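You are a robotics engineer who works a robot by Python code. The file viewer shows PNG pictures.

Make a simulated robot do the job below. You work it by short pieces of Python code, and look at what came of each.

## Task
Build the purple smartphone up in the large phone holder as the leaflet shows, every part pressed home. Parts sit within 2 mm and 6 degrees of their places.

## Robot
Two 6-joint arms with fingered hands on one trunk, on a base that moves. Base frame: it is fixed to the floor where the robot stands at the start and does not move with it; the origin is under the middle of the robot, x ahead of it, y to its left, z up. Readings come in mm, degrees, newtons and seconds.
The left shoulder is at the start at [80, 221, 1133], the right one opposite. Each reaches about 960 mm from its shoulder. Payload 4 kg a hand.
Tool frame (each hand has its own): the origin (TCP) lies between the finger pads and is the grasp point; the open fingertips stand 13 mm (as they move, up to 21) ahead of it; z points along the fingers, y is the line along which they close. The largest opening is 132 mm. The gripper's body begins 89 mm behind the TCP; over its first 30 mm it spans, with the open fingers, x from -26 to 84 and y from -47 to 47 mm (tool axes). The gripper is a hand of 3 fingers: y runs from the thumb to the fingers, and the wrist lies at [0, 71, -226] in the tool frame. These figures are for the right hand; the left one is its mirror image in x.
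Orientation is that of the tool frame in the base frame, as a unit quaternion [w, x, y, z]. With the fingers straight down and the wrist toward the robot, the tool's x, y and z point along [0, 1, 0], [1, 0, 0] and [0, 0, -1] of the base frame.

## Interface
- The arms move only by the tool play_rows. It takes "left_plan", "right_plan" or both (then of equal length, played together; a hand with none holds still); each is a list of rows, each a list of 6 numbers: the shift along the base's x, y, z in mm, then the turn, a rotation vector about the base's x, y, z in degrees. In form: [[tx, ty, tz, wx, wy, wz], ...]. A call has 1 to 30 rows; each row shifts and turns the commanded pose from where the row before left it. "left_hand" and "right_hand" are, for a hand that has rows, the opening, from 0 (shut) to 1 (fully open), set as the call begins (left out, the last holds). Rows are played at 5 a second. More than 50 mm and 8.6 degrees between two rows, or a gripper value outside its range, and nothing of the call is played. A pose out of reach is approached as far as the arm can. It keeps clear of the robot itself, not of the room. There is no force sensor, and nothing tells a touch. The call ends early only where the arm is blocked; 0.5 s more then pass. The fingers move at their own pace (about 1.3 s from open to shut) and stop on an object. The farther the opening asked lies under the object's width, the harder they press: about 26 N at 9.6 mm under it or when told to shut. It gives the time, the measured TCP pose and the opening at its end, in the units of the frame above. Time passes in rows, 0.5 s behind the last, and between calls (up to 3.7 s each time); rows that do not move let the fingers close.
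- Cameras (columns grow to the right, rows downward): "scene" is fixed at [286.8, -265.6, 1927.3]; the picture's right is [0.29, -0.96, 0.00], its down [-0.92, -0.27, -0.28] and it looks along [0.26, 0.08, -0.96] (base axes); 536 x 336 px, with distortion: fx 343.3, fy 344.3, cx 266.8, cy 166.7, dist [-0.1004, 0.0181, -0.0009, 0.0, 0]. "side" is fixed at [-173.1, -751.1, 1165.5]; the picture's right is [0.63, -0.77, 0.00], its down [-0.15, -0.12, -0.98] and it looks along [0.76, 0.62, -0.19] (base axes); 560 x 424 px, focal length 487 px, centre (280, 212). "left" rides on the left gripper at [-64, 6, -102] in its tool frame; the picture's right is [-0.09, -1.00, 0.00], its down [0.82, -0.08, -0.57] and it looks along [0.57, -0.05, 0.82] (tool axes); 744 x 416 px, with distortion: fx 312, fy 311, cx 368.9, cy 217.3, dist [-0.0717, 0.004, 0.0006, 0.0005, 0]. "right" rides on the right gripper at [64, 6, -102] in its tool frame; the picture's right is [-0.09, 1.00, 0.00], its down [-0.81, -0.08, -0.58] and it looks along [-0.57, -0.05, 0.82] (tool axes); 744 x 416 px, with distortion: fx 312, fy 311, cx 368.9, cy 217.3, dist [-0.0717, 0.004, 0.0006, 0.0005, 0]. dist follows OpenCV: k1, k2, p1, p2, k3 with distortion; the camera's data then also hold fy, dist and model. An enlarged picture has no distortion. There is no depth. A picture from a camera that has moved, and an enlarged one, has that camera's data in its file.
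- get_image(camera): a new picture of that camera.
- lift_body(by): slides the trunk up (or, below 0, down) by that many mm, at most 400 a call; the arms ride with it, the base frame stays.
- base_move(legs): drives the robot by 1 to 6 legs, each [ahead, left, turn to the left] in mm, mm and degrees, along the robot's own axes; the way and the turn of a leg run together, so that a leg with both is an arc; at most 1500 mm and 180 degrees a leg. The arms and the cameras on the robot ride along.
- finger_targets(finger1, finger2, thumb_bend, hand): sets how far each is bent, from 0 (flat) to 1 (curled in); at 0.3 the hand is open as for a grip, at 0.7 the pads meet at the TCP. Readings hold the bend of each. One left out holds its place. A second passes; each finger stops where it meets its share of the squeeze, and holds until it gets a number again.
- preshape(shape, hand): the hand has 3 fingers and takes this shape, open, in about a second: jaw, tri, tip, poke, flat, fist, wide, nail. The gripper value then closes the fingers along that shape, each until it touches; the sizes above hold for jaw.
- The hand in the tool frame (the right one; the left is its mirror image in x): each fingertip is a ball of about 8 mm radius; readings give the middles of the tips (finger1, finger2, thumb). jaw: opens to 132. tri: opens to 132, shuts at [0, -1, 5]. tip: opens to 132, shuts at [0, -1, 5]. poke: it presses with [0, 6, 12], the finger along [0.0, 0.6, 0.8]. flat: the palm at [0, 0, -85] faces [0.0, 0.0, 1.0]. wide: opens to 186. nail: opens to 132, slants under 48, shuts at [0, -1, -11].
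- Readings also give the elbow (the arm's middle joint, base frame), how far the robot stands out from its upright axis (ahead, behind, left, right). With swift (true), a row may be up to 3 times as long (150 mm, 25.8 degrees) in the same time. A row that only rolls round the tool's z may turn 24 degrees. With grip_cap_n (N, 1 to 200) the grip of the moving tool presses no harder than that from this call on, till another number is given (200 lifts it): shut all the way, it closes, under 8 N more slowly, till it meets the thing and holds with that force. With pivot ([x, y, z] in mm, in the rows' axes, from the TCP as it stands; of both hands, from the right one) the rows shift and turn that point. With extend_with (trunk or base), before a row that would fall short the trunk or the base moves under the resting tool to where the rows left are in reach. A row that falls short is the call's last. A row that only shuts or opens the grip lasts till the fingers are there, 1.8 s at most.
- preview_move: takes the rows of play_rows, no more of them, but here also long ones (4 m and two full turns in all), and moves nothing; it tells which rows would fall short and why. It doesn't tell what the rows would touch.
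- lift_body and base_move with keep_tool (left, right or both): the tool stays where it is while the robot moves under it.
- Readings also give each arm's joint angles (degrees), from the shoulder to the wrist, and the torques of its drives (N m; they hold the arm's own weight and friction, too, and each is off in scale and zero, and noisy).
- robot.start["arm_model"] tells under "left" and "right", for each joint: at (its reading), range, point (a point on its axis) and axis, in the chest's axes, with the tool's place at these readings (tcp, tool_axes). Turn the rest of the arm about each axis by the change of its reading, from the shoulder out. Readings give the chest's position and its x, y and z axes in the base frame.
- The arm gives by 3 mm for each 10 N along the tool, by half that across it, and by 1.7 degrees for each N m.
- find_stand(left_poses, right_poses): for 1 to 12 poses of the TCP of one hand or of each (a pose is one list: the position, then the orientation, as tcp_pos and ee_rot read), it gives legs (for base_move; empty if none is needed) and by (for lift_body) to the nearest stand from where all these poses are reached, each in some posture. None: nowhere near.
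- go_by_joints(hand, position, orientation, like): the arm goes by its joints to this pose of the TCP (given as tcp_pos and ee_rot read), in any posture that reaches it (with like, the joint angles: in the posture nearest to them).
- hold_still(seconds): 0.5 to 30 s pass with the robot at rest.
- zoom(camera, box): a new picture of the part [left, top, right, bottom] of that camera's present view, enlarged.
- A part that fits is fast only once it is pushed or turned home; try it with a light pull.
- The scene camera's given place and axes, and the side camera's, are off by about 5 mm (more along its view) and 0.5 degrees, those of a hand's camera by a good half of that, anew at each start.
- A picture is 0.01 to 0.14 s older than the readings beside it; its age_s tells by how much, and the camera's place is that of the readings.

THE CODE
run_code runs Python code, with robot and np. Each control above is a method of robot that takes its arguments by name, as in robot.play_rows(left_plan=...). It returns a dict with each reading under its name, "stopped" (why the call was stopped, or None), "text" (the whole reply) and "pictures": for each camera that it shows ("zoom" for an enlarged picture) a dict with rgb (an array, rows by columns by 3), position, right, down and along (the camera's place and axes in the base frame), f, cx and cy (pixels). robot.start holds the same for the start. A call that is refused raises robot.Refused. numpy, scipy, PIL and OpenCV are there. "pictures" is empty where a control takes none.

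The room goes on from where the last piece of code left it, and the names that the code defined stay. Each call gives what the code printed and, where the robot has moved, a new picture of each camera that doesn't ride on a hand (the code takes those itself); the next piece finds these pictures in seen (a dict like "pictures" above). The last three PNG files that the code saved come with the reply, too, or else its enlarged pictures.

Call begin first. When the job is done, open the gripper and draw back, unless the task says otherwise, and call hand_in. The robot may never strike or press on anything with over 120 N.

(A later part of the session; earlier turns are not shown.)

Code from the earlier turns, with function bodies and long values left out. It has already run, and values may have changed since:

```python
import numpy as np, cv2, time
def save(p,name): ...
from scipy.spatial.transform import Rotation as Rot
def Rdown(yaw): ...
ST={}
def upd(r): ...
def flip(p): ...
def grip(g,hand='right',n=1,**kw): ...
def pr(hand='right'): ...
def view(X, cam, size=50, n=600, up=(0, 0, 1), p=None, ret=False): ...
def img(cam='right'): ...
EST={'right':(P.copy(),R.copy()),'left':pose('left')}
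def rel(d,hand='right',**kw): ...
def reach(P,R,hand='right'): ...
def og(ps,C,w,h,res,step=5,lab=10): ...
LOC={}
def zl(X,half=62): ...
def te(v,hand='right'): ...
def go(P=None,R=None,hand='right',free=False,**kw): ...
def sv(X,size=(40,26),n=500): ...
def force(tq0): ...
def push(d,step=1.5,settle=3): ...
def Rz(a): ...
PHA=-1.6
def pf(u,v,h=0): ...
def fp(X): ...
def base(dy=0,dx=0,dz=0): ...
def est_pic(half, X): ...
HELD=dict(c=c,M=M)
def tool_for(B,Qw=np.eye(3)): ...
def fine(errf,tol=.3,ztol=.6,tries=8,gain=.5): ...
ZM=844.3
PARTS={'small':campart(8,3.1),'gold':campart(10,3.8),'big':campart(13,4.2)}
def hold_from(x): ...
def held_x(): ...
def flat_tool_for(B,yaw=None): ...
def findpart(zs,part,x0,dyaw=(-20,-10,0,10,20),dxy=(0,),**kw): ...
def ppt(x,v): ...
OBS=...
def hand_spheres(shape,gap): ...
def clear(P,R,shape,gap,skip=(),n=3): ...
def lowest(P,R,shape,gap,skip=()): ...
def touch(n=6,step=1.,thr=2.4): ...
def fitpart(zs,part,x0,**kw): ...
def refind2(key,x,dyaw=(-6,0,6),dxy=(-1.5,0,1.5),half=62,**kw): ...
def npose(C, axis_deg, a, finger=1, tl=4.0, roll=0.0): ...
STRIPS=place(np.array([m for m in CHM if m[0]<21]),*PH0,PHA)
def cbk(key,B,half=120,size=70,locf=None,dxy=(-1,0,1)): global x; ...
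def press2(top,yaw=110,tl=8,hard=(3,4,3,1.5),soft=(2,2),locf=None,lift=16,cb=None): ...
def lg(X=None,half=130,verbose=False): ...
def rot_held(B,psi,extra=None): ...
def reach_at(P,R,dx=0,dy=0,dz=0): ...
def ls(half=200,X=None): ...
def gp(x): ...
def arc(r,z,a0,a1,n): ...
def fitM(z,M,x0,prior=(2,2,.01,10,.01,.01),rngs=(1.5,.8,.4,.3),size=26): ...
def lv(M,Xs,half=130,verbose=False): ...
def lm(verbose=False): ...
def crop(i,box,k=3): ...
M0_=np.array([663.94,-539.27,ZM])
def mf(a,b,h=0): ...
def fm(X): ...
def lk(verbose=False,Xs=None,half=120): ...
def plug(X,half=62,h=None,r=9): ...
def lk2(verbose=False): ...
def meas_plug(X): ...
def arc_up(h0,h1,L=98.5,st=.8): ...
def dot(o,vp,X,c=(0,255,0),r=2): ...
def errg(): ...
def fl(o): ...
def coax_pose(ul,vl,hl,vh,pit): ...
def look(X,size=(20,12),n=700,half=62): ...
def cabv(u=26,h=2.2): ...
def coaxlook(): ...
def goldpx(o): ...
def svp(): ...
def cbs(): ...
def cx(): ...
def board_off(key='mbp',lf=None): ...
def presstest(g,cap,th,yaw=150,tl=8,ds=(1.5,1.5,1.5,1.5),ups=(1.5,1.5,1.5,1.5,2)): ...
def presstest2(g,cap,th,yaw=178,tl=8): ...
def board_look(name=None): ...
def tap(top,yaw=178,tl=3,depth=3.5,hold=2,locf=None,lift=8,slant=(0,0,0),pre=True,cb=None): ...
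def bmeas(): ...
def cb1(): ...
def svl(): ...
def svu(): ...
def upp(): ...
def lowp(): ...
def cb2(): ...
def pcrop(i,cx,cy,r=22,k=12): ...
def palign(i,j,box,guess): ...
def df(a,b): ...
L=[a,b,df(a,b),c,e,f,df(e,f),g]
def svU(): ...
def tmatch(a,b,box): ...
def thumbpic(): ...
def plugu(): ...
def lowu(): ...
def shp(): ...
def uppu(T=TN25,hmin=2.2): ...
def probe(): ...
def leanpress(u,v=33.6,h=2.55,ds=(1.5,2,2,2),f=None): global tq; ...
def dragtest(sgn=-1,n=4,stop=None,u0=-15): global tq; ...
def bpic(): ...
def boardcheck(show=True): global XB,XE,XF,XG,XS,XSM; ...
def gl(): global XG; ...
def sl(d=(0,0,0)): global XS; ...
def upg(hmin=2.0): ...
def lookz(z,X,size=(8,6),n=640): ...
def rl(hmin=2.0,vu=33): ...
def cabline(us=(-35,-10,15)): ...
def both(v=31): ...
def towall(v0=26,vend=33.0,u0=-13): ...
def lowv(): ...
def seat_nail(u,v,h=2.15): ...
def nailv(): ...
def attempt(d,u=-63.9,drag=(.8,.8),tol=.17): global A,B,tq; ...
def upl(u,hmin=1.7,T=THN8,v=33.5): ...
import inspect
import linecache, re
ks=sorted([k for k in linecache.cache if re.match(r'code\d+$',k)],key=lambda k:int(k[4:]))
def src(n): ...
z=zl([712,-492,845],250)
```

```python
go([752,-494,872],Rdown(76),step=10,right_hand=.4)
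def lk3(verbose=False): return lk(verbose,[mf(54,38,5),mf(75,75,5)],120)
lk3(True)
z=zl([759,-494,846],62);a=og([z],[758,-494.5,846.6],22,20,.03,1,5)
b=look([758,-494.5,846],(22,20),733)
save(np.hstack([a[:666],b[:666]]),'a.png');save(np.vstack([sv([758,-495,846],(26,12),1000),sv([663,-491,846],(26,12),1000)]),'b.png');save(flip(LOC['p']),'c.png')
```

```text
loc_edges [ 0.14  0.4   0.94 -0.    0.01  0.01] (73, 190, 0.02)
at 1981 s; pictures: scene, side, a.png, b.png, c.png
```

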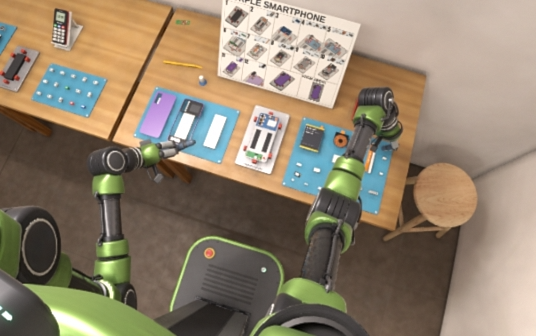

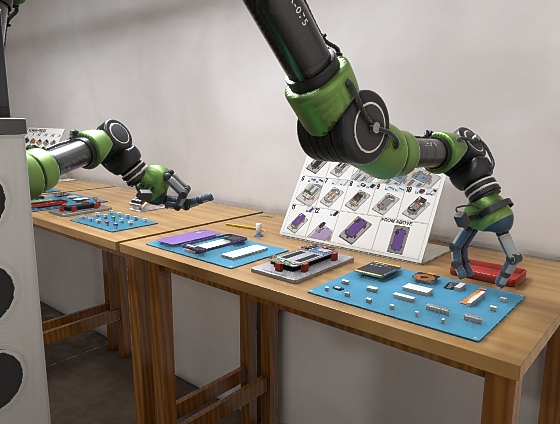

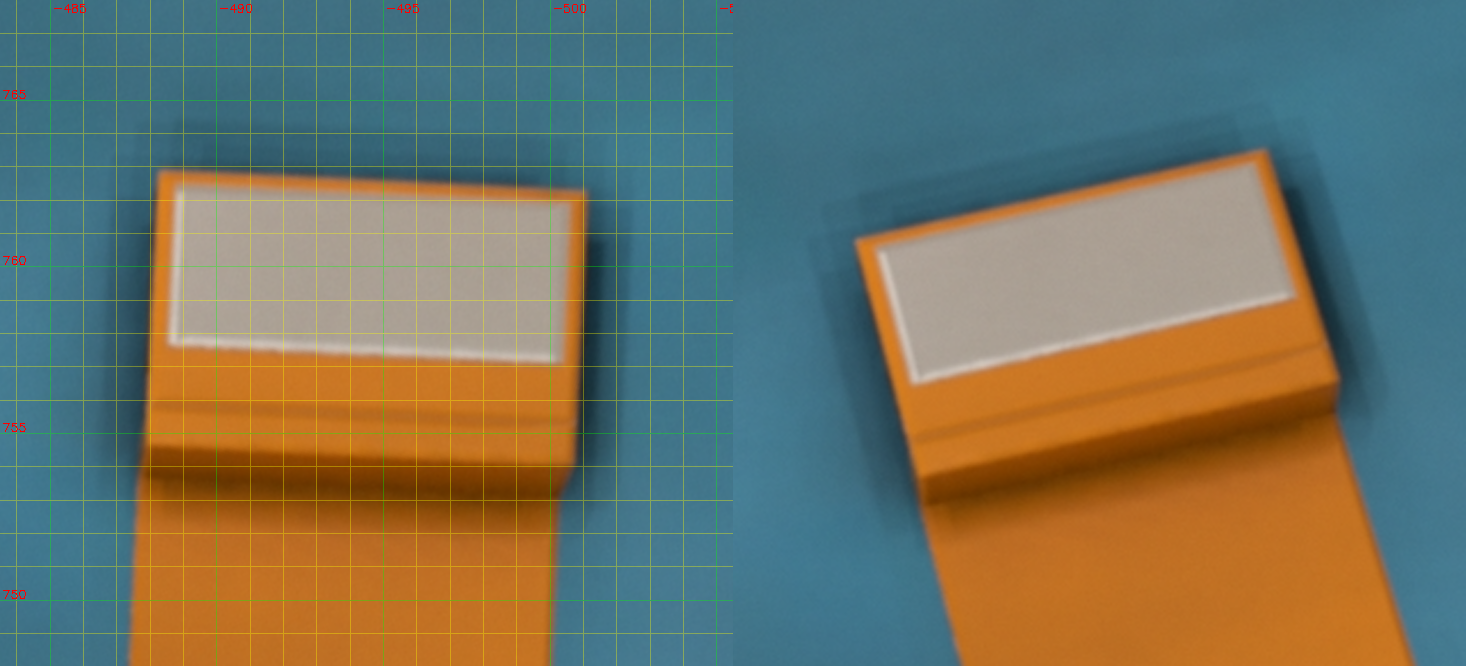

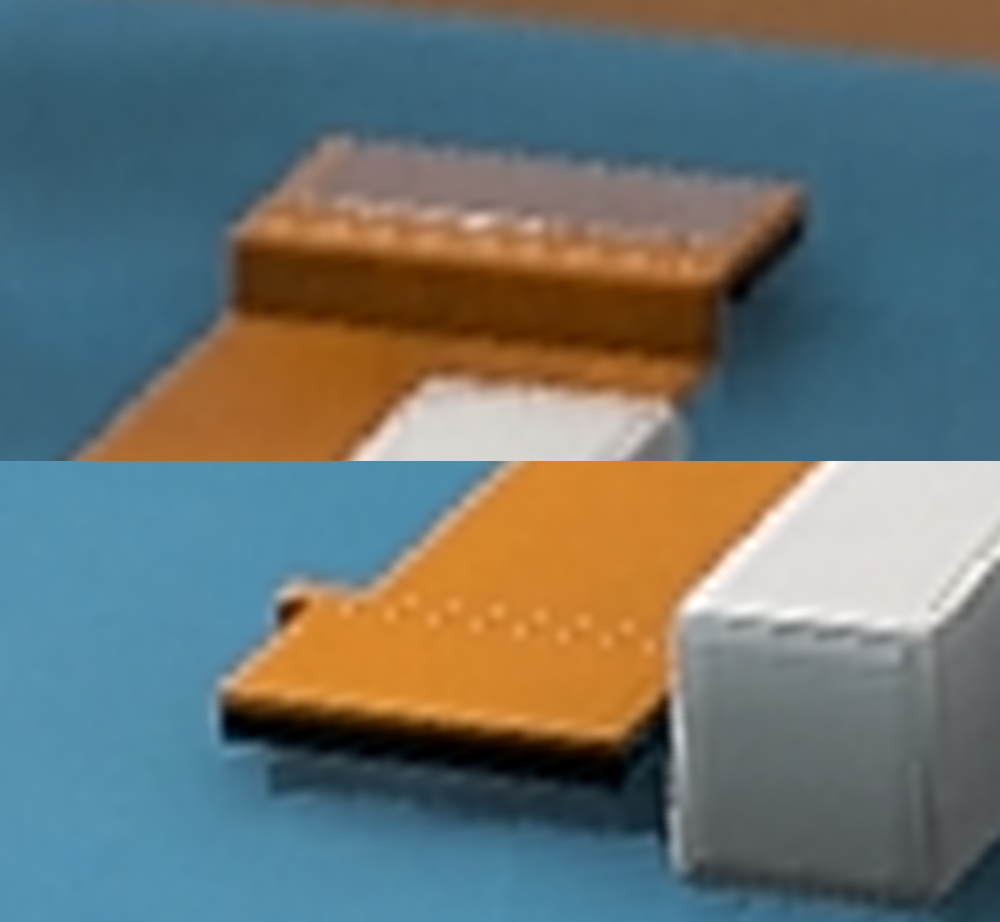

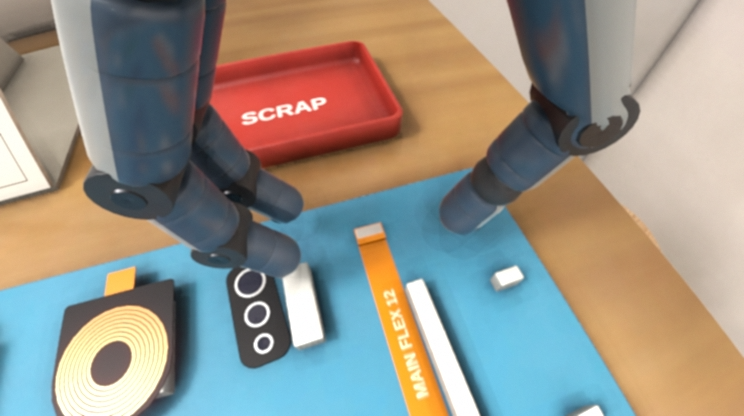

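```python
PARTS['flex']=dict(h=2.4,boxes=[(0,0,8.4,12.9,2.3,2.3,.1,'fnlr'),(1.4,0,4.8,11.9,2.45,2.45,.1,'nl'),(-16,0,22,12.9,.25,.25,.1,'lr')])
xs=findpart(zl([758,-494,846],62),PARTS['flex'],[758.5,-494.5,ZM,-2.6],dyaw=(0,),mask=False,name='a.png',size=34)
for f,a in ((1,13),(1,5),(-1,5),(-1,13)):
    Pp,Rp=npose(ppt(xs,[0,0,1.6]),90+xs[3],a,f,4,3)
    HELD.update(c=Rp.T@(xs[:3]-Pp),M=Rp.T@Rz(xs[3]));Pt,Rt_=flat_tool_for(pf(34.5,0,0))
    print(f,a,round(reach(Pp,Rp)[0]),round(reach(Pp+[0,0,30],Rp)[0]),clear(Pp,Rp,'nail',20,skip=('flex',)),'|',round(reach(Pt,Rt_)[0]),clear(Pt,Rt_,'nail',13,n=4),clear(Pt,Rt_,'nail',17,n=4))
```

```text
fit [ 758.42 -494.51  844.3    -2.9     0.      0.  ] (156, 202, 0.021)
1 13 21 25 [(-1.6, 'p_lens', 'f1'), (4.4, 'lens', 'f1'), (21.9, 'p_flex', 'th')] | 8 [(-2.7, 'gold', 'f2'), (-2.0, 'small', 'f1'), (-0.6, 'big_l2', 'f2'), (-0.6, 'gold_c', 'f2n')] [(-3.4, 'gold', 'f2'), (-2.3, 'small', 'f1'), (-1.0, 'big_l2', 'f2'), (-0.7, 'big', 'f2')]
1 5 27 29 [(-4.4, 'p_lens', 'f1'), (3.9, 'lens', 'f1'), (24.3, 'p_flex', 'th')] | 10 [(-3.4, 'gold', 'f2'), (-0.8, 'shield', 'thn'), (-0.6, 'board', 'f1n'), (-0.6, 'gold_c', 'f2n')] [(-4.0, 'gold', 'f2'), (-0.7, 'board', 'f1n'), (-0.7, 'gold_c', 'f2n'), (-0.6, 'shield', 'thn')]
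-1 5 29 31 [(-3.6, 'p_lens', 'f1'), (4.1, 'lens', 'f2'), (16.5, 'p_flex', 'th')] | 11 [(-3.9, 'small', 'f2'), (-1.8, 'small_c', 'f2n'), (-0.9, 'board', 'f2n'), (0.1, 'floor', 'f2n')] [(-4.7, 'small', 'f2'), (-1.8, 'small_c', 'f2n'), (-1.0, 'board', 'f2n'), (-0.0, 'floor', 'f2n')]
-1 13 34 35 [(-2.6, 'p_lens', 'f1'), (4.2, 'lens', 'f2'), (15.5, 'p_flex', 'f1')] | 15 [(-4.1, 'small', 'f2'), (-0.9, 'small_c', 'f2n'), (-0.8, 'board', 'f2n'), (0.2, 'floor', 'f2n')] [(-4.5, 'small', 'f2'), (-1.7, 'small_c', 'f2n'), (-0.9, 'board', 'f2n'), (0.1, 'floor', 'f2n')]
at 1981 s; pictures: a.png
```

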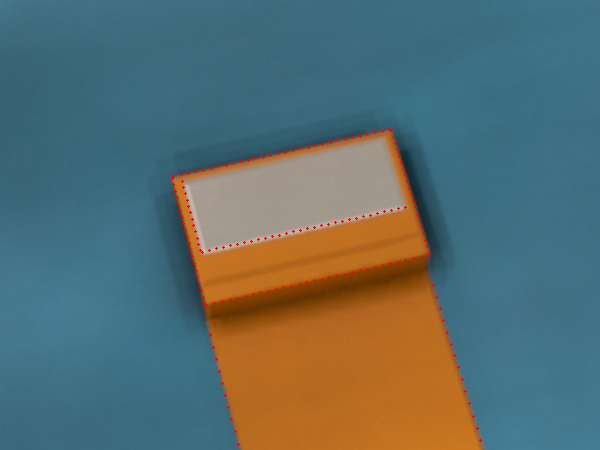

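```python
S,nm=hand_spheres('nail',13)
for n_ in set(nm):
    if n_.endswith('n'): print(n_,S[[i for i,k in enumerate(nm) if k==n_]].round(1).tolist())
for a in (13,22):
  for tl in (4,0,-4,8):
    for roll in (3,12,22):
        Pp,Rp=npose(ppt(xs,[0,0,1.6]),90+xs[3],a,1,tl,roll)
        HELD.update(c=Rp.T@(xs[:3]-Pp),M=Rp.T@Rz(xs[3]));Pt,Rt_=flat_tool_for(pf(34.5,0,0))
        print(a,tl,roll,round(reach(Pp,Rp)[0]),clear(Pp,Rp,'nail',17,skip=('flex',),n=1),'|',round(reach(Pt,Rt_)[0]),clear(Pt,Rt_,'nail',16,n=2))
```

```text
f1n [[8.4, 10.7, -3.0, 1.0], [12.0, 10.7, -3.0, 1.0], [15.6, 10.7, -3.0, 1.0], [8.4, 13.9, -3.1, 1.0], [12.0, 13.9, -3.1, 1.0], [15.6, 13.9, -3.1, 1.0], [9.0, 17.4, -3.2, 1.0], [15.0, 17.4, -3.2, 1.0]]
f2n [[-15.6, 10.7, -3.0, 1.0], [-12.0, 10.7, -3.0, 1.0], [-8.4, 10.7, -3.0, 1.0], [-15.6, 13.9, -3.1, 1.0], [-12.0, 13.9, -3.1, 1.0], [-8.4, 13.9, -3.1, 1.0], [-15.0, 17.4, -3.2, 1.0], [-9.0, 17.4, -3.2, 1.0]]
thn [[-3.6, -12.6, -1.2, 1.0], [0.0, -12.6, -1.2, 1.0], [3.6, -12.6, -1.2, 1.0], [-3.6, -15.9, -2.5, 1.0], [0.0, -15.9, -2.5, 1.0], [3.6, -15.9, -2.5, 1.0], [-3.0, -20.9, -4.2, 1.0], [3.0, -20.9, -4.2, 1.0]]
13 4 3 21 [(-1.3, 'p_lens', 'f1')] | 8 [(-3.3, 'gold', 'f2'), (-2.3, 'small', 'f1')]
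13 4 12 32 [(-2.5, 'p_lens', 'f1')] | 8 [(-1.5, 'small', 'f1'), (-1.0, 'board', 'f1n')]
13 4 22 37 [(-4.0, 'p_lens', 'f1')] | 10 [(-1.8, 'floor', 'f1n'), (-1.4, 'board', 'f1n')]
13 0 3 24 [(-0.3, 'p_lens', 'f1')] | 8 [(-1.7, 'gold', 'f2'), (-1.3, 'board', 'thn')]
13 0 12 33 [(-1.6, 'p_lens', 'f1')] | 9 [(-1.4, 'board', 'thn'), (-0.4, 'floor', 'thn')]
13 0 22 39 [(-3.0, 'p_lens', 'f1')] | 12 [(-1.4, 'board', 'thn'), (-0.9, 'floor', 'f1n')]
13 -4 3 27 [(1.0, 'p_lens', 'f1')] | 8 [(-2.2, 'board', 'thn'), (-1.2, 'floor', 'thn')]
13 -4 12 34 [(-0.1, 'p_lens', 'f1')] | 10 [(-2.2, 'board', 'thn'), (-1.2, 'floor', 'thn')]
13 -4 22 41 [(-1.4, 'p_lens', 'f1')] | 15 [(-2.2, 'board', 'thn'), (-1.2, 'floor', 'thn')]
13 8 3 17 [(-1.9, 'p_lens', 'f1')] | 9 [(-4.9, 'gold', 'f2'), (-3.7, 'small', 'f1')]
13 8 12 31 [(-2.8, 'p_lens', 'f1')] | 7 [(-3.0, 'small', 'f1'), (-2.1, 'board', 'f1n')]
13 8 22 35 [(-4.1, 'p_lens', 'f1')] | 8 [(-2.7, 'floor', 'f1n'), (-2.4, 'board', 'f1n')]
22 4 3 13 [(2.4, 'p_lens', 'f1')] | 6 [(-4.0, 'small', 'f1'), (-1.8, 'big_l', 'f2')]
22 4 12 28 [(1.3, 'p_lens', 'f1')] | 5 [(-3.3, 'small', 'f1'), (-1.1, 'board', 'f1n')]
22 4 22 32 [(-0.0, 'p_lens', 'f1')] | 7 [(-2.5, 'small', 'f1'), (-1.5, 'board', 'f1n')]
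22 0 3 19 [(2.9, 'p_lens', 'f1')] | 5 [(-2.7, 'small', 'f1'), (-1.4, 'board', 'thn')]
22 0 12 29 [(1.8, 'p_lens', 'f1')] | 6 [(-2.1, 'small', 'f1'), (-1.8, 'board', 'thn')]
22 0 22 34 [(0.5, 'p_lens', 'f1')] | 9 [(-2.2, 'board', 'thn'), (-1.4, 'small', 'f1n')]
22 -4 3 23 [(3.8, 'p_lens', 'f1')] | 5 [(-2.2, 'board', 'thn'), (-1.4, 'small', 'f1')]
22 -4 12 30 [(2.6, 'p_lens', 'f1')] | 7 [(-2.5, 'board', 'thn'), (-1.7, 'floor', 'thn')]
22 -4 22 36 [(1.3, 'p_lens', 'f1')] | 12 [(-3.0, 'board', 'thn'), (-2.0, 'floor', 'thn')]
22 8 3 2 [(2.2, 'p_lens', 'f1')] | -2 [(-5.2, 'small', 'f1'), (-3.8, 'big_l2', 'f2')]
22 8 12 26 [(1.2, 'p_lens', 'f1')] | 4 [(-4.6, 'small', 'f1'), (-2.2, 'board', 'f1n')]
22 8 22 30 [(-0.0, 'p_lens', 'f1')] | 6 [(-3.9, 'small', 'f1'), (-2.6, 'board', 'f1n')]
at 1981 s; pictures: none, as the robot has not moved
```

```python
rel([0,0,14]);upd(robot.preshape(shape='nail',hand='right'));grip(.13,grip_cap_n=3.5);pr()
def gp(x): return npose(ppt(x,[.5,0,1.7]),90+x[3],16,1,3,3)
Pp,Rp=gp(xs);print(clear(Pp,Rp,'nail',17,skip=('flex',)))
go(Pp+[0,0,18],Rp,step=5);xs=refind2('flex',xs,dyaw=(0,),mask=False)
Pp,Rp=gp(xs);go(Pp+[0,0,6],Rp,step=3);xs=refind2('flex',xs,dyaw=(0,),dxy=(-.8,0,.8),name='a.png',size=40);print('off',gp(xs)[0]-EST['right'][0])
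save(sv(xs[:3]+[0,0,4],(60,34),1000),'b.png');save(flip(LOC['p']),'c.png')
```

```text
[752.6, -492.8, 888.1] 18.5 nail [0.7, 0.7, 0.5] [[11.7, 17.3, -11.6], [-11.9, 16.5, -11.2], [0.3, -17.9, -12.4]]
[(0.5, 'p_lens', 'f1'), (5.7, 'lens', 'f1'), (21.6, 'p_flex', 'th')]
fit [ 758.42 -494.02  844.3    -2.7     0.     -0.  ] (138, 202, 0.019)
fit [ 759.49 -494.34  844.3    -2.72    0.     -0.  ] (139, 202, 0.011)
off [ 1.07 -0.32 -6.  ]
at 1990 s; pictures: scene, side, a.png, b.png, c.png
```

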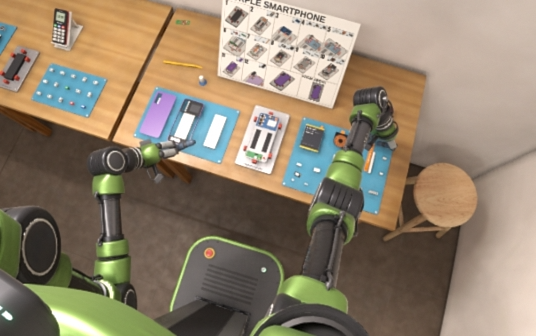

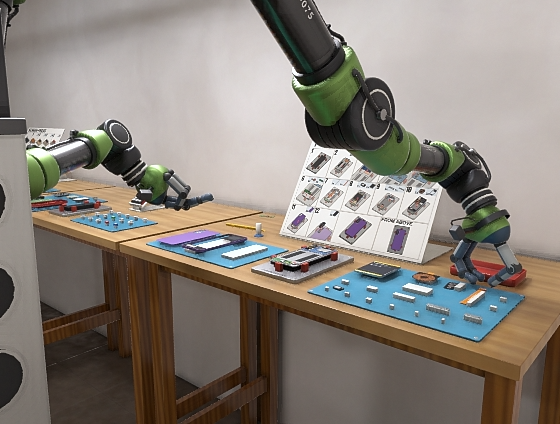

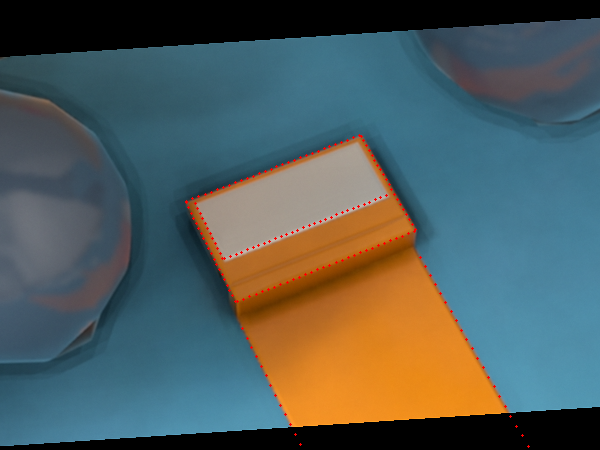

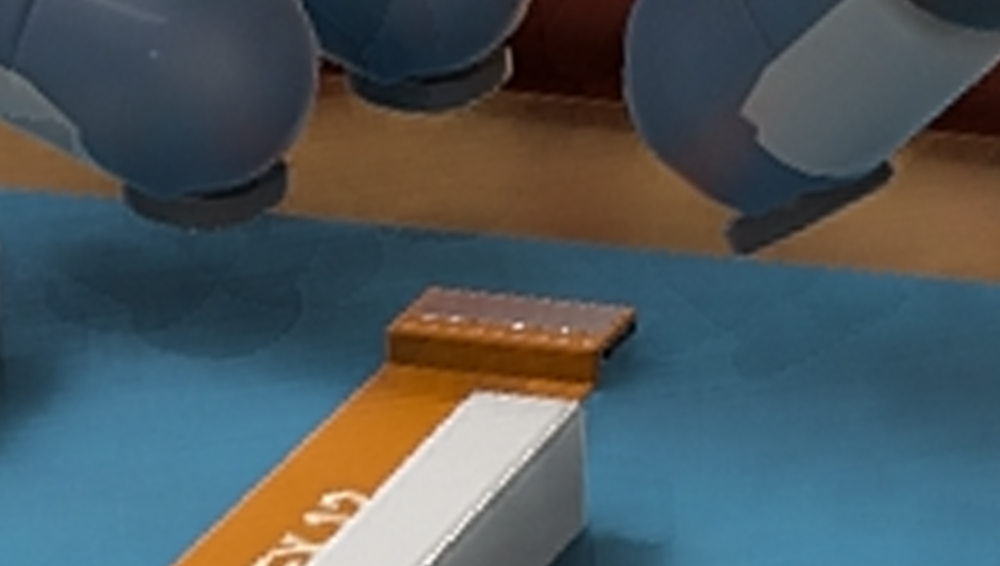

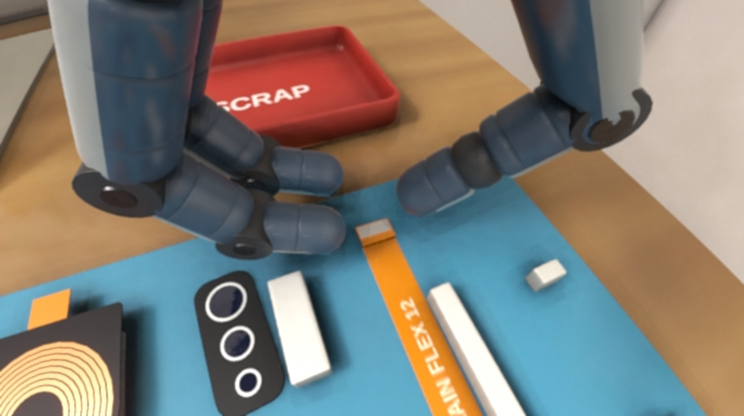

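```python
lk3(True);xs=findpart(zl(xs[:3],62),PARTS['flex'],xs,dyaw=(0,),dxy=(-.8,0,.8));Pp,Rp=gp(xs);print(Pp-EST['right'][0])
go(Pp+[0,0,1.5],Rp,step=2);lk3();tq=ST['right_joint torques']
fine(lambda:(lk3() and Pp-EST['right'][0]),tol=.45,ztol=.35,gain=.7);print(force(tq))
xs=findpart(zl(xs[:3],62),PARTS['flex'],xs,dyaw=(0,),dxy=(-.8,0,.8),name='a.png',size=40);print('off',gp(xs)[0]-EST['right'][0])
save(sv(xs[:3]+[0,0,3],(44,24),1000),'b.png')
```

```text
loc_edges [-1.08  0.48  1.31 -0.02 -0.    0.01] (70, 190, 0.028)
fit [ 759.11 -494.19  844.3    -2.19    0.     -0.  ] (125, 202, 0.073)
[ 1.78 -0.58 -7.32]
  e [-0.51 -0.3  -1.75];  e [-0.43 -0.16 -0.36];  e [0.08 1.04 0.92];  e [ 0.7 -1.1  0. ];  e [-0.18  0.5   0.49];  e [-0.54 -0.06 -0.22];  e [-0.51 -0.03 -0.17];  e [0.24 0.91 0.7 ];
-0.13454926905207643
fit [ 758.77 -494.95  844.3    -2.71    0.     -0.  ] (137, 202, 0.016)
off [-0.12  0.09  0.7 ]
at 1998 s; pictures: scene, side, a.png, b.png
```

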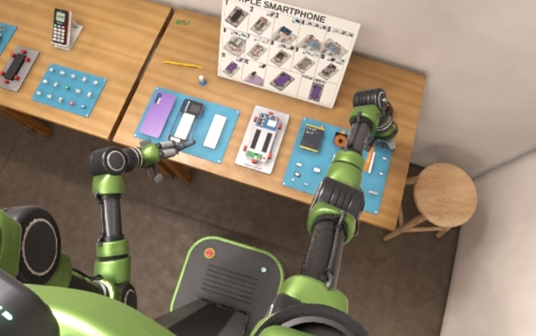

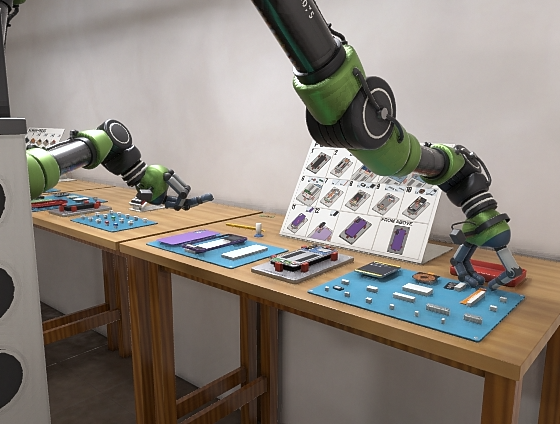

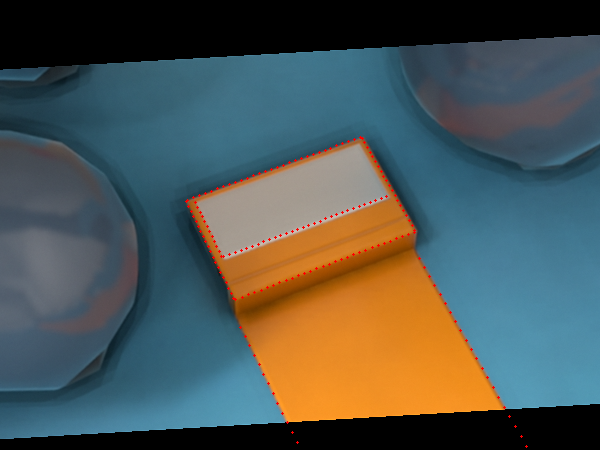

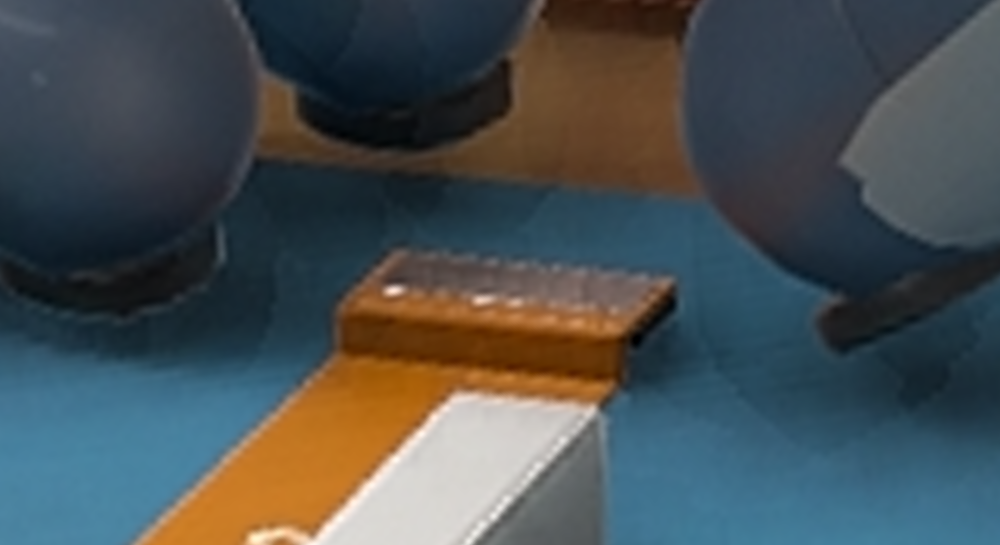

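```python
def gp(x): return npose(ppt(x,[.5,0,1.7]),90+x[3],17,1,5,3)
P0,R0=EST['right'];Pp,Rp=gp(xs);go(np.r_[Pp[:2],P0[2]],Rp,step=1,astep=1)
grip(.11);pr();A=[sv(xs[:3]+[0,0,3],(36,16),900)]
touch(n=4,step=.6,thr=1.6);A.append(sv(xs[:3]+[0,0,3],(36,16),900));pr()
save(np.vstack(A),'b.png');xs=refind2('flex',xs,dyaw=(0,),dxy=(-.8,0,.8),name='a.png',size=40);print('off',gp(xs)[0]-EST['right'][0])
```

```text
[765.9, -493.7, 844.4] 15.3 nail [0.71, 0.71, 0.51] [[11.7, 14.8, -11.1], [-11.2, 16.4, -10.8], [0.0, -16.2, -11.5]]
[(842.9, 843.9, -1.1), (842.3, 844.0, -0.2), (841.7, 842.8, -0.4), (841.1, 843.1, 0.9)]
[765.5, -493.7, 843.1] 14.4 nail [0.71, 0.71, 0.52] [[11.7, 14.8, -11.1], [-11.2, 16.4, -10.8], [0.0, -16.2, -11.5]]
fit [ 757.94 -495.2   844.3    -3.02    0.     -0.  ] (139, 202, 0.031)
off [-0.84 -0.29  3.07]
at 2003 s; pictures: scene, side, b.png, a.png
```

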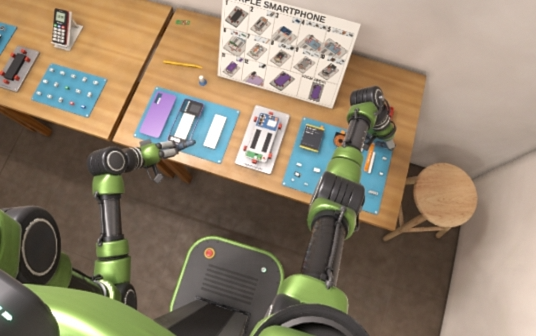

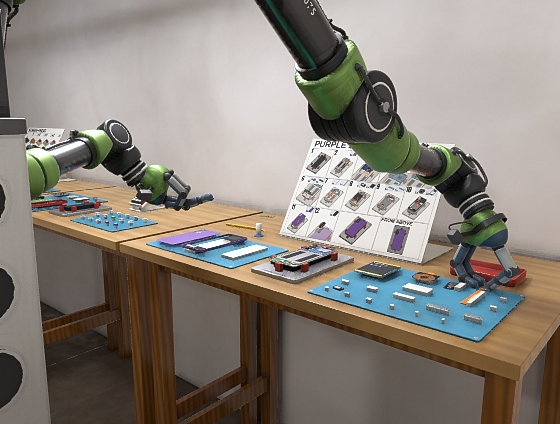

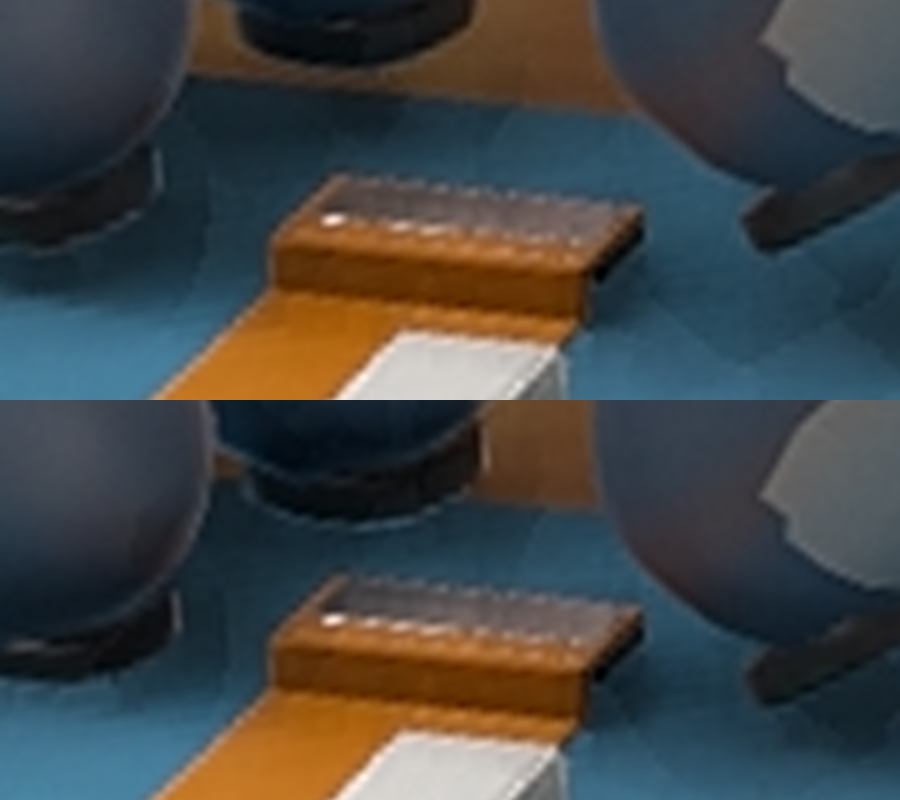

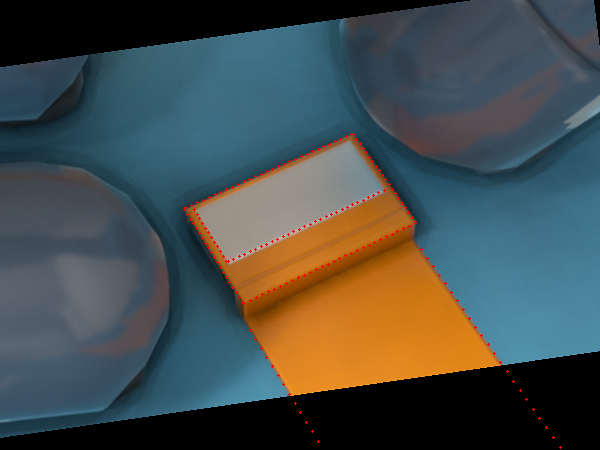

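```python
push([0,0,1.3],step=.7);A=[sv(xs[:3]+[0,0,3],(36,16),900)]
grip(0.0,grip_cap_n=3.5,n=1);grip(0.,n=3);pr();A.append(sv(xs[:3]+[0,0,3],(36,16),900))
EST['right']=(EST['right'][0]+[0,0,1.0],EST['right'][1])
xg=refind2('flex',xs,dyaw=(-3,0,3),dxy=(-1,0,1),name='a.png',size=40);hold_from(xg)
save(np.vstack(A),'b.png');save(flip(LOC['p']),'c.png')
```

```text
[765.5, -494.6, 842.7] 0.2 nail [0.74, 0.75, 0.58] [[12.2, 10.6, -9.5], [-11.8, 6.8, -11.0], [0.2, -9.8, -13.0]]
fit [ 759.09 -496.3   844.3     0.45    0.     -0.  ] (45, 131, 0.019)
in tool [ 5.78 -2.2  -1.06]
at 2006 s; pictures: scene, side, a.png, b.png, c.png
```

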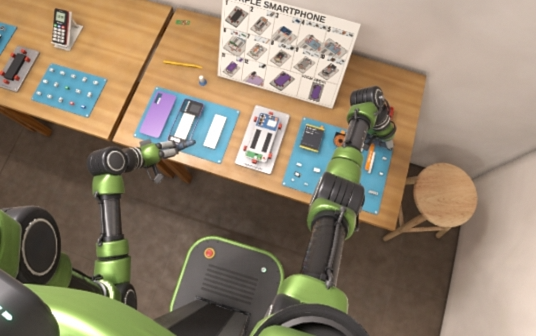

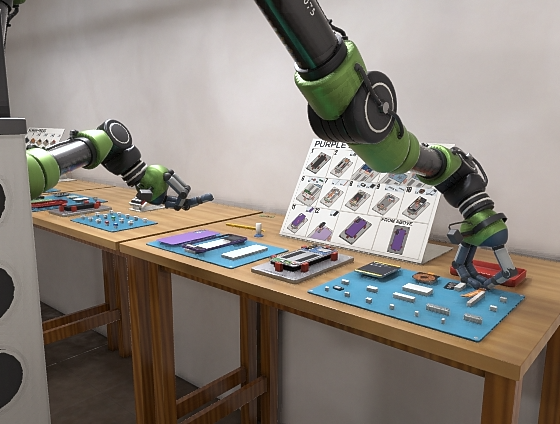

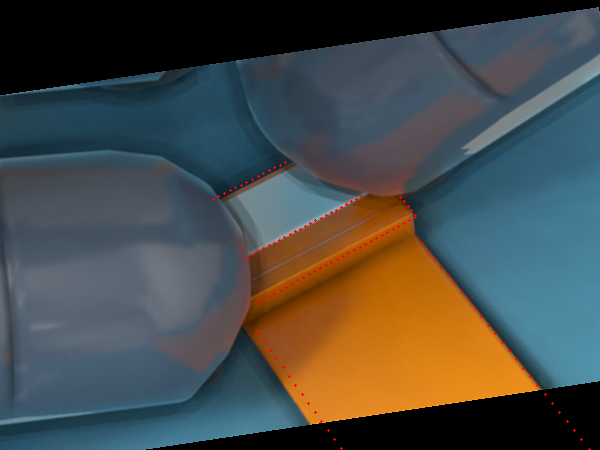

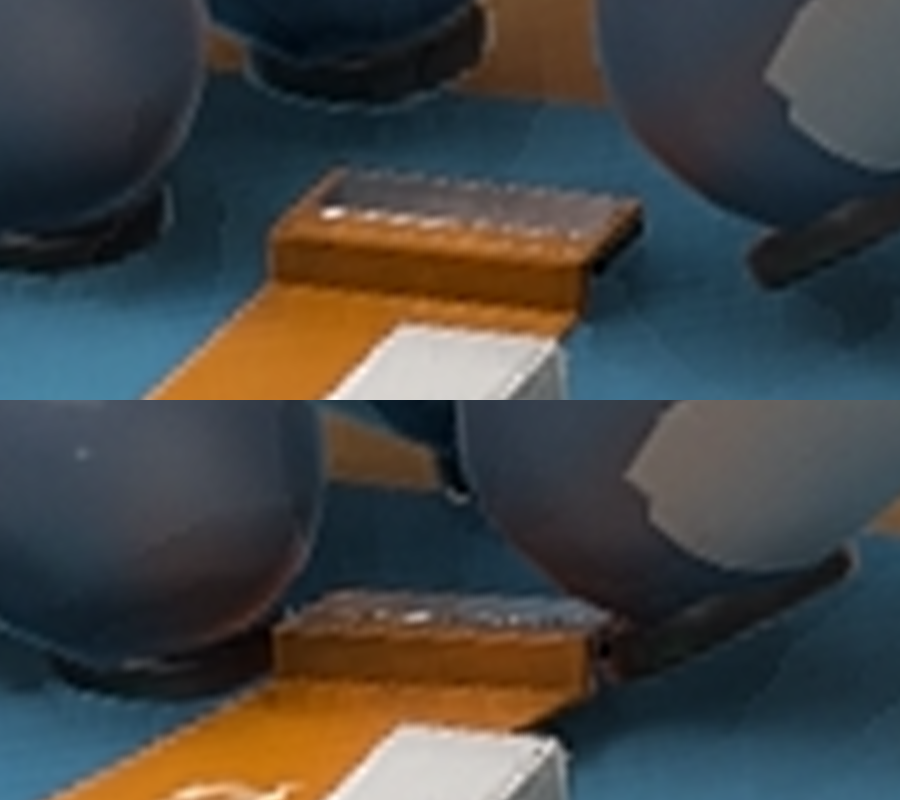

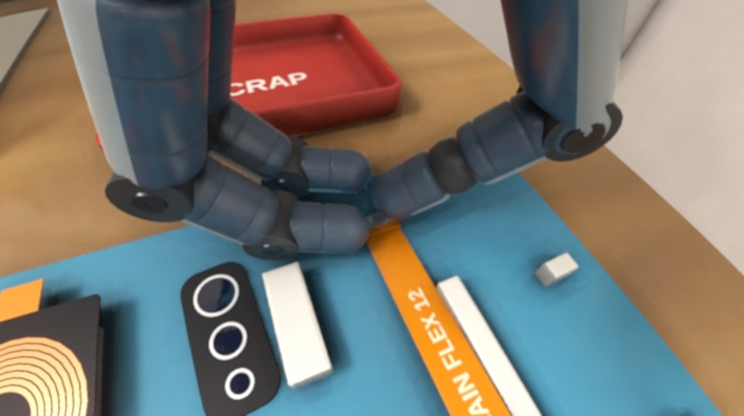

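```python
A=[sv([712,-492,850],(70,36),1000)]
rel([0,0,8],step=2.5);pr();A.append(sv([712,-492,855],(70,36),1000));save(np.vstack(A),'b.png');save(flip(img()),'c.png')
```

```text
[765.5, -494.8, 850.6] 0.2 nail [0.73, 0.75, 0.58] [[12.2, 10.6, -9.5], [-11.8, 6.8, -11.0], [-1.1, -8.9, -12.3]]
at 2008 s; pictures: scene, side, b.png, c.png
```

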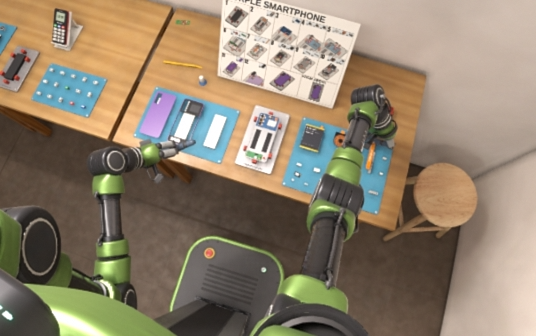

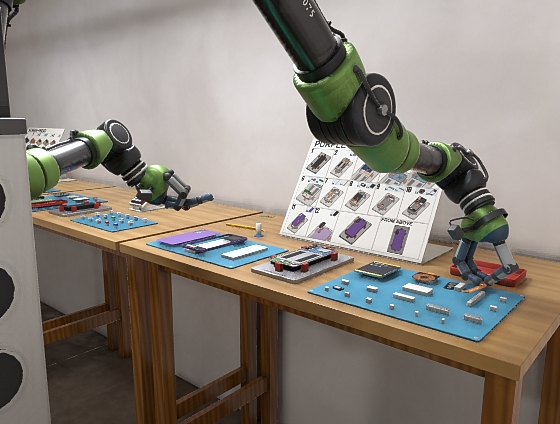

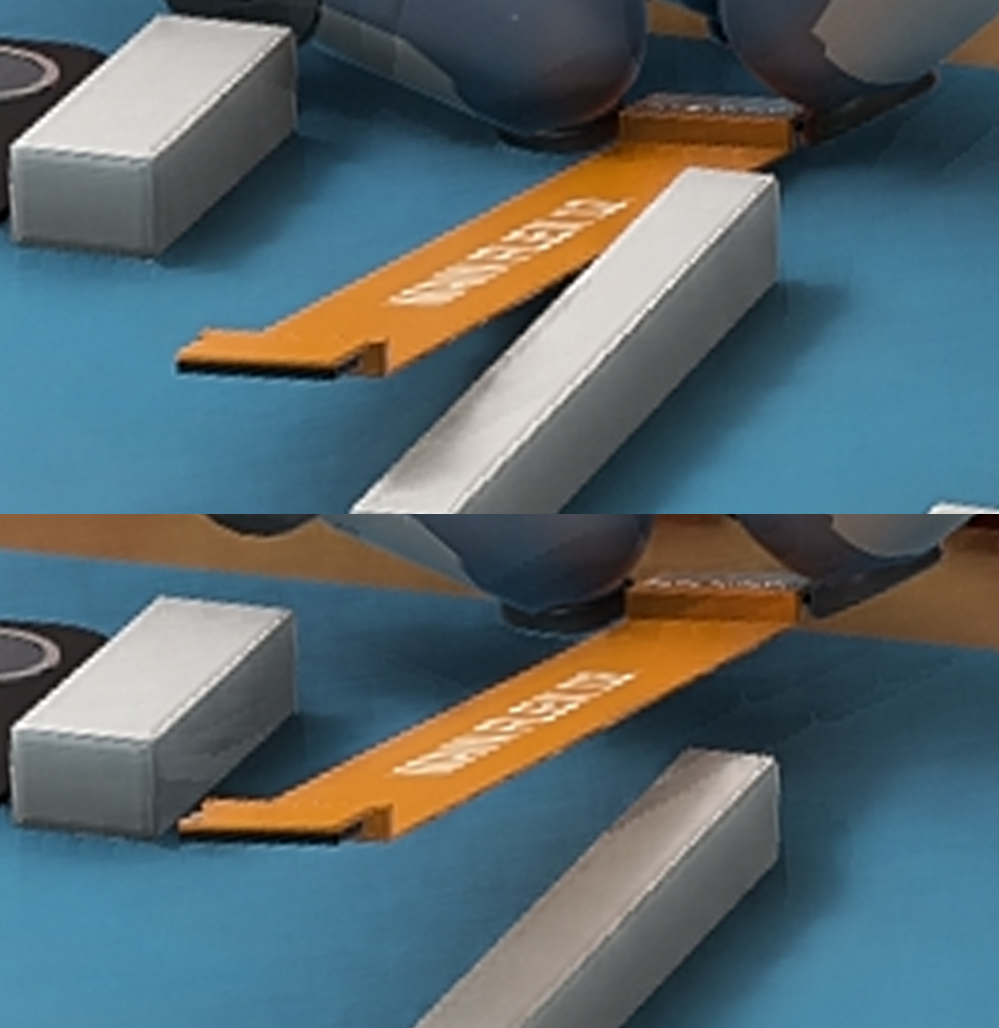

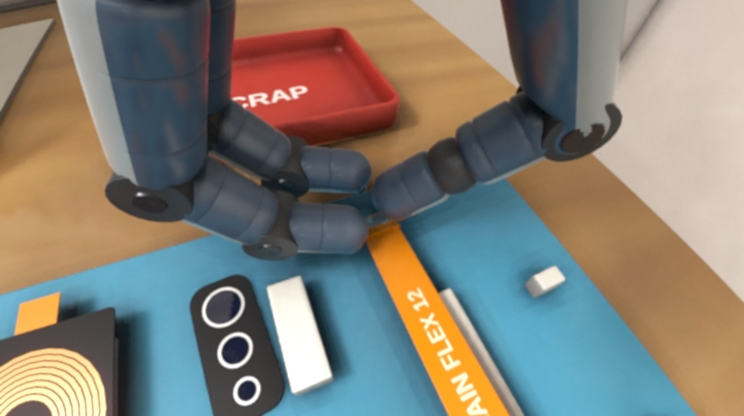

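```python
PARTS['flexh']=dict(h=2.4,boxes=[(0,0,8.4,12.9,2.3,2.3,.1,'n'),(1.4,0,4.8,11.9,2.45,2.45,.1,'n'),(-38,0,64,12.9,.25,.25,.1,'lr')])
z=est_pic(190,te([35,5,-2]))
best=None
for pit in (4,7,10):
  for rl_ in (0,5):
    x0=held_x();x0[3]=-2.7;x0[4]=pit;x0[5]=rl_
    x=fitpart(z,PARTS['flexh'],x0,prior=(1,1,.5,5,8,8),rngs=(2.5,1.5,.8,.4),mask=True,name='a.png',size=100)
hold_from(x)
Q=Rz(x[3])@Rot.from_rotvec([x[5],x[4],0],degrees=True).as_matrix()
vp=view([712,-492,855],'side',(70,36),1000,ret=True);o=vp['rgb'].copy()
dot(o,vp,[x[:3]+Q@np.array(p) for p in ([-4.2,6.45,2.3],[-4.2,-6.45,2.3],[-93,6.45,2.3],[-93,-6.45,2.3],[-101,5.5,2.3],[-101,-5.5,2.3])],(0,255,0),3);save(o,'b.png')
```

```text
fit [ 758.52 -495.99  852.21   -3.23    9.4    -6.1 ] (88, 114, 0.031)
fit [ 758.5  -495.97  852.25   -3.23    9.38   -5.89] (88, 115, 0.034)
fit [ 758.53 -496.    852.19   -3.26    9.45   -6.02] (86, 113, 0.035)
fit [ 758.51 -495.98  852.23   -3.23    9.39   -5.98] (86, 115, 0.034)
fit [ 758.03 -495.8   852.1    -4.97   20.14   -8.  ] (71, 111, 0.029)
fit [ 758.11 -495.82  852.05   -4.83   19.28   -7.79] (69, 115, 0.034)
in tool [ 6.88 -2.03 -0.88]
at 2008 s; pictures: a.png, b.png
```

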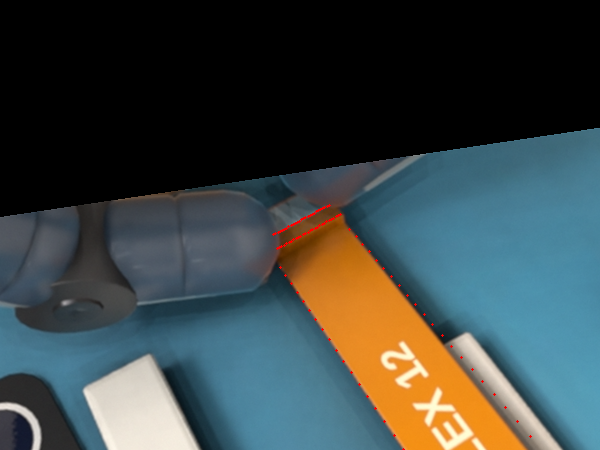

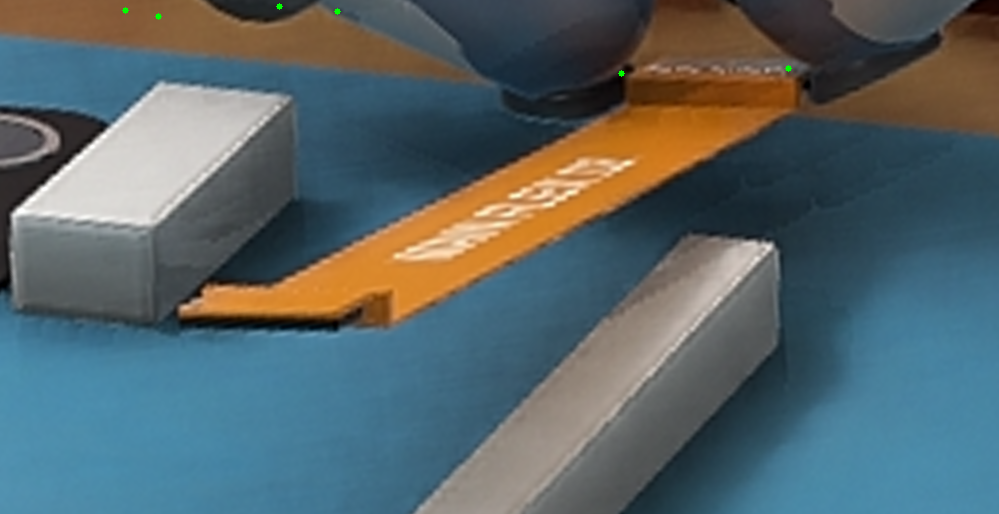

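```python
x=np.array([758.51,-495.98,852.23,-3.23,9.39,-5.98]);hold_from(x)
def flexpts(): return [te(HELD['c']+HELD['M']@np.array(p)) for p in ([-4.2,6.45,2.3],[-4.2,-6.45,2.3],[-92.5,6.45,2.3],[-92.5,-6.45,2.3],[-101,5.5,2.3],[-101,-5.5,2.3])]
vp=view([712,-492,855],'side',(70,36),1000,ret=True);o=vp['rgb'].copy();dot(o,vp,flexpts(),(0,255,0),3);save(o,'b.png')
for pit in (0,-2,2):
  for rl_ in (0,-6):
    Qw=Rz(PHA)@Rot.from_rotvec([rl_,pit,0],degrees=True).as_matrix();Pt,Rt_=tool_for(pf(34.5,0,0),Qw)
    print(pit,rl_,round(reach(Pt,Rt_)[0]),round(reach(Pt+[0,0,25],Rt_)[0]),round(reach_at(Pt,Rt_,dz=30)[0]),lowest(Pt,Rt_,'nail',10),lowest(Pt,Rt_,'nail',15))
```

```text
in tool [ 6.44 -2.07 -1.03]
0 0 8 4 13 (2.0, (0.1, 'board', 'thn')) (3.5, (0.2, 'small', 'f1n'))
0 -6 7 3 12 (3.5, (0.1, 'small', 'f1n')) (5.5, (0.0, 'small', 'f1n'))
-2 0 8 5 13 (2.0, (0.1, 'board', 'thn')) (3.25, (0.0, 'small', 'f1n'))
-2 -6 7 3 12 (3.25, (0.1, 'small', 'f1')) (5.5, (0.1, 'small', 'f1n'))
2 0 7 3 13 (2.0, (0.1, 'board', 'thn')) (3.5, (0.1, 'small', 'f1n'))
2 -6 7 2 13 (3.5, (-0.0, 'small', 'f1')) (5.75, (0.2, 'small', 'f1n'))
at 2008 s; pictures: b.png
```

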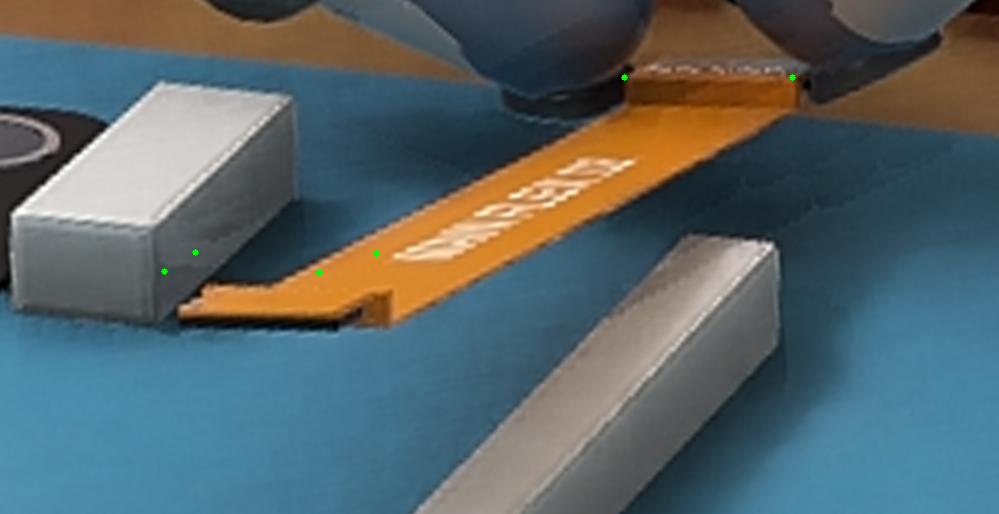

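```python
x=np.array([758.51,-496.1,852.2,-2.95,7.8,-5.5]);hold_from(x)
rel([0,0,30],step=10,settle=0);base(dz=45)
Pt,Rt_=flat_tool_for(pf(34.5,0,0));P0,R0=EST['right'];print(P0,Pt)
go(Pt+[0,0,50],Rt_,step=25,settle=0);go(Pt+[0,0,18],Rt_,step=8);pr()
try: lm(True)
except Exception as e: print(e)
print(fp(te(HELD['c'])))
save(flip(LOC['p']),'a.png')
vp=view(pf(-15,0,10),'side',(110,50),1200,ret=True);o=vp['rgb'].copy();dot(o,vp,flexpts(),(0,255,0),2);dot(o,vp,STRIPS[:,:3],(0,255,255),1);save(o,'b.png')
```

```text
in tool [ 6.4  -2.18 -0.99]
off by [ 0.61  2.94 -0.87] [ 0.   -0.09  0.12] [6.6, 36.9, 0.0, 48.8, -43.7, -93.5, -75.9]
chest [ 114.9 -119.7 1486.5]
[ 766.7 -494.7  926.4] [ 714.12 -136.41  866.32]
[713.3, -136.7, 884.1] 0.2 nail [0.73, 0.75, 0.58] [[12.2, 10.6, -9.5], [-11.8, 6.8, -11.0], [-1.1, -8.9, -12.3]]
loc_edges [-0.69  0.91 -0.77 -0.   -0.01 -0.04] (77, 164, 0.017)
[33.79  0.8  17.21]
at 2017 s; pictures: scene, side, a.png, b.png
```

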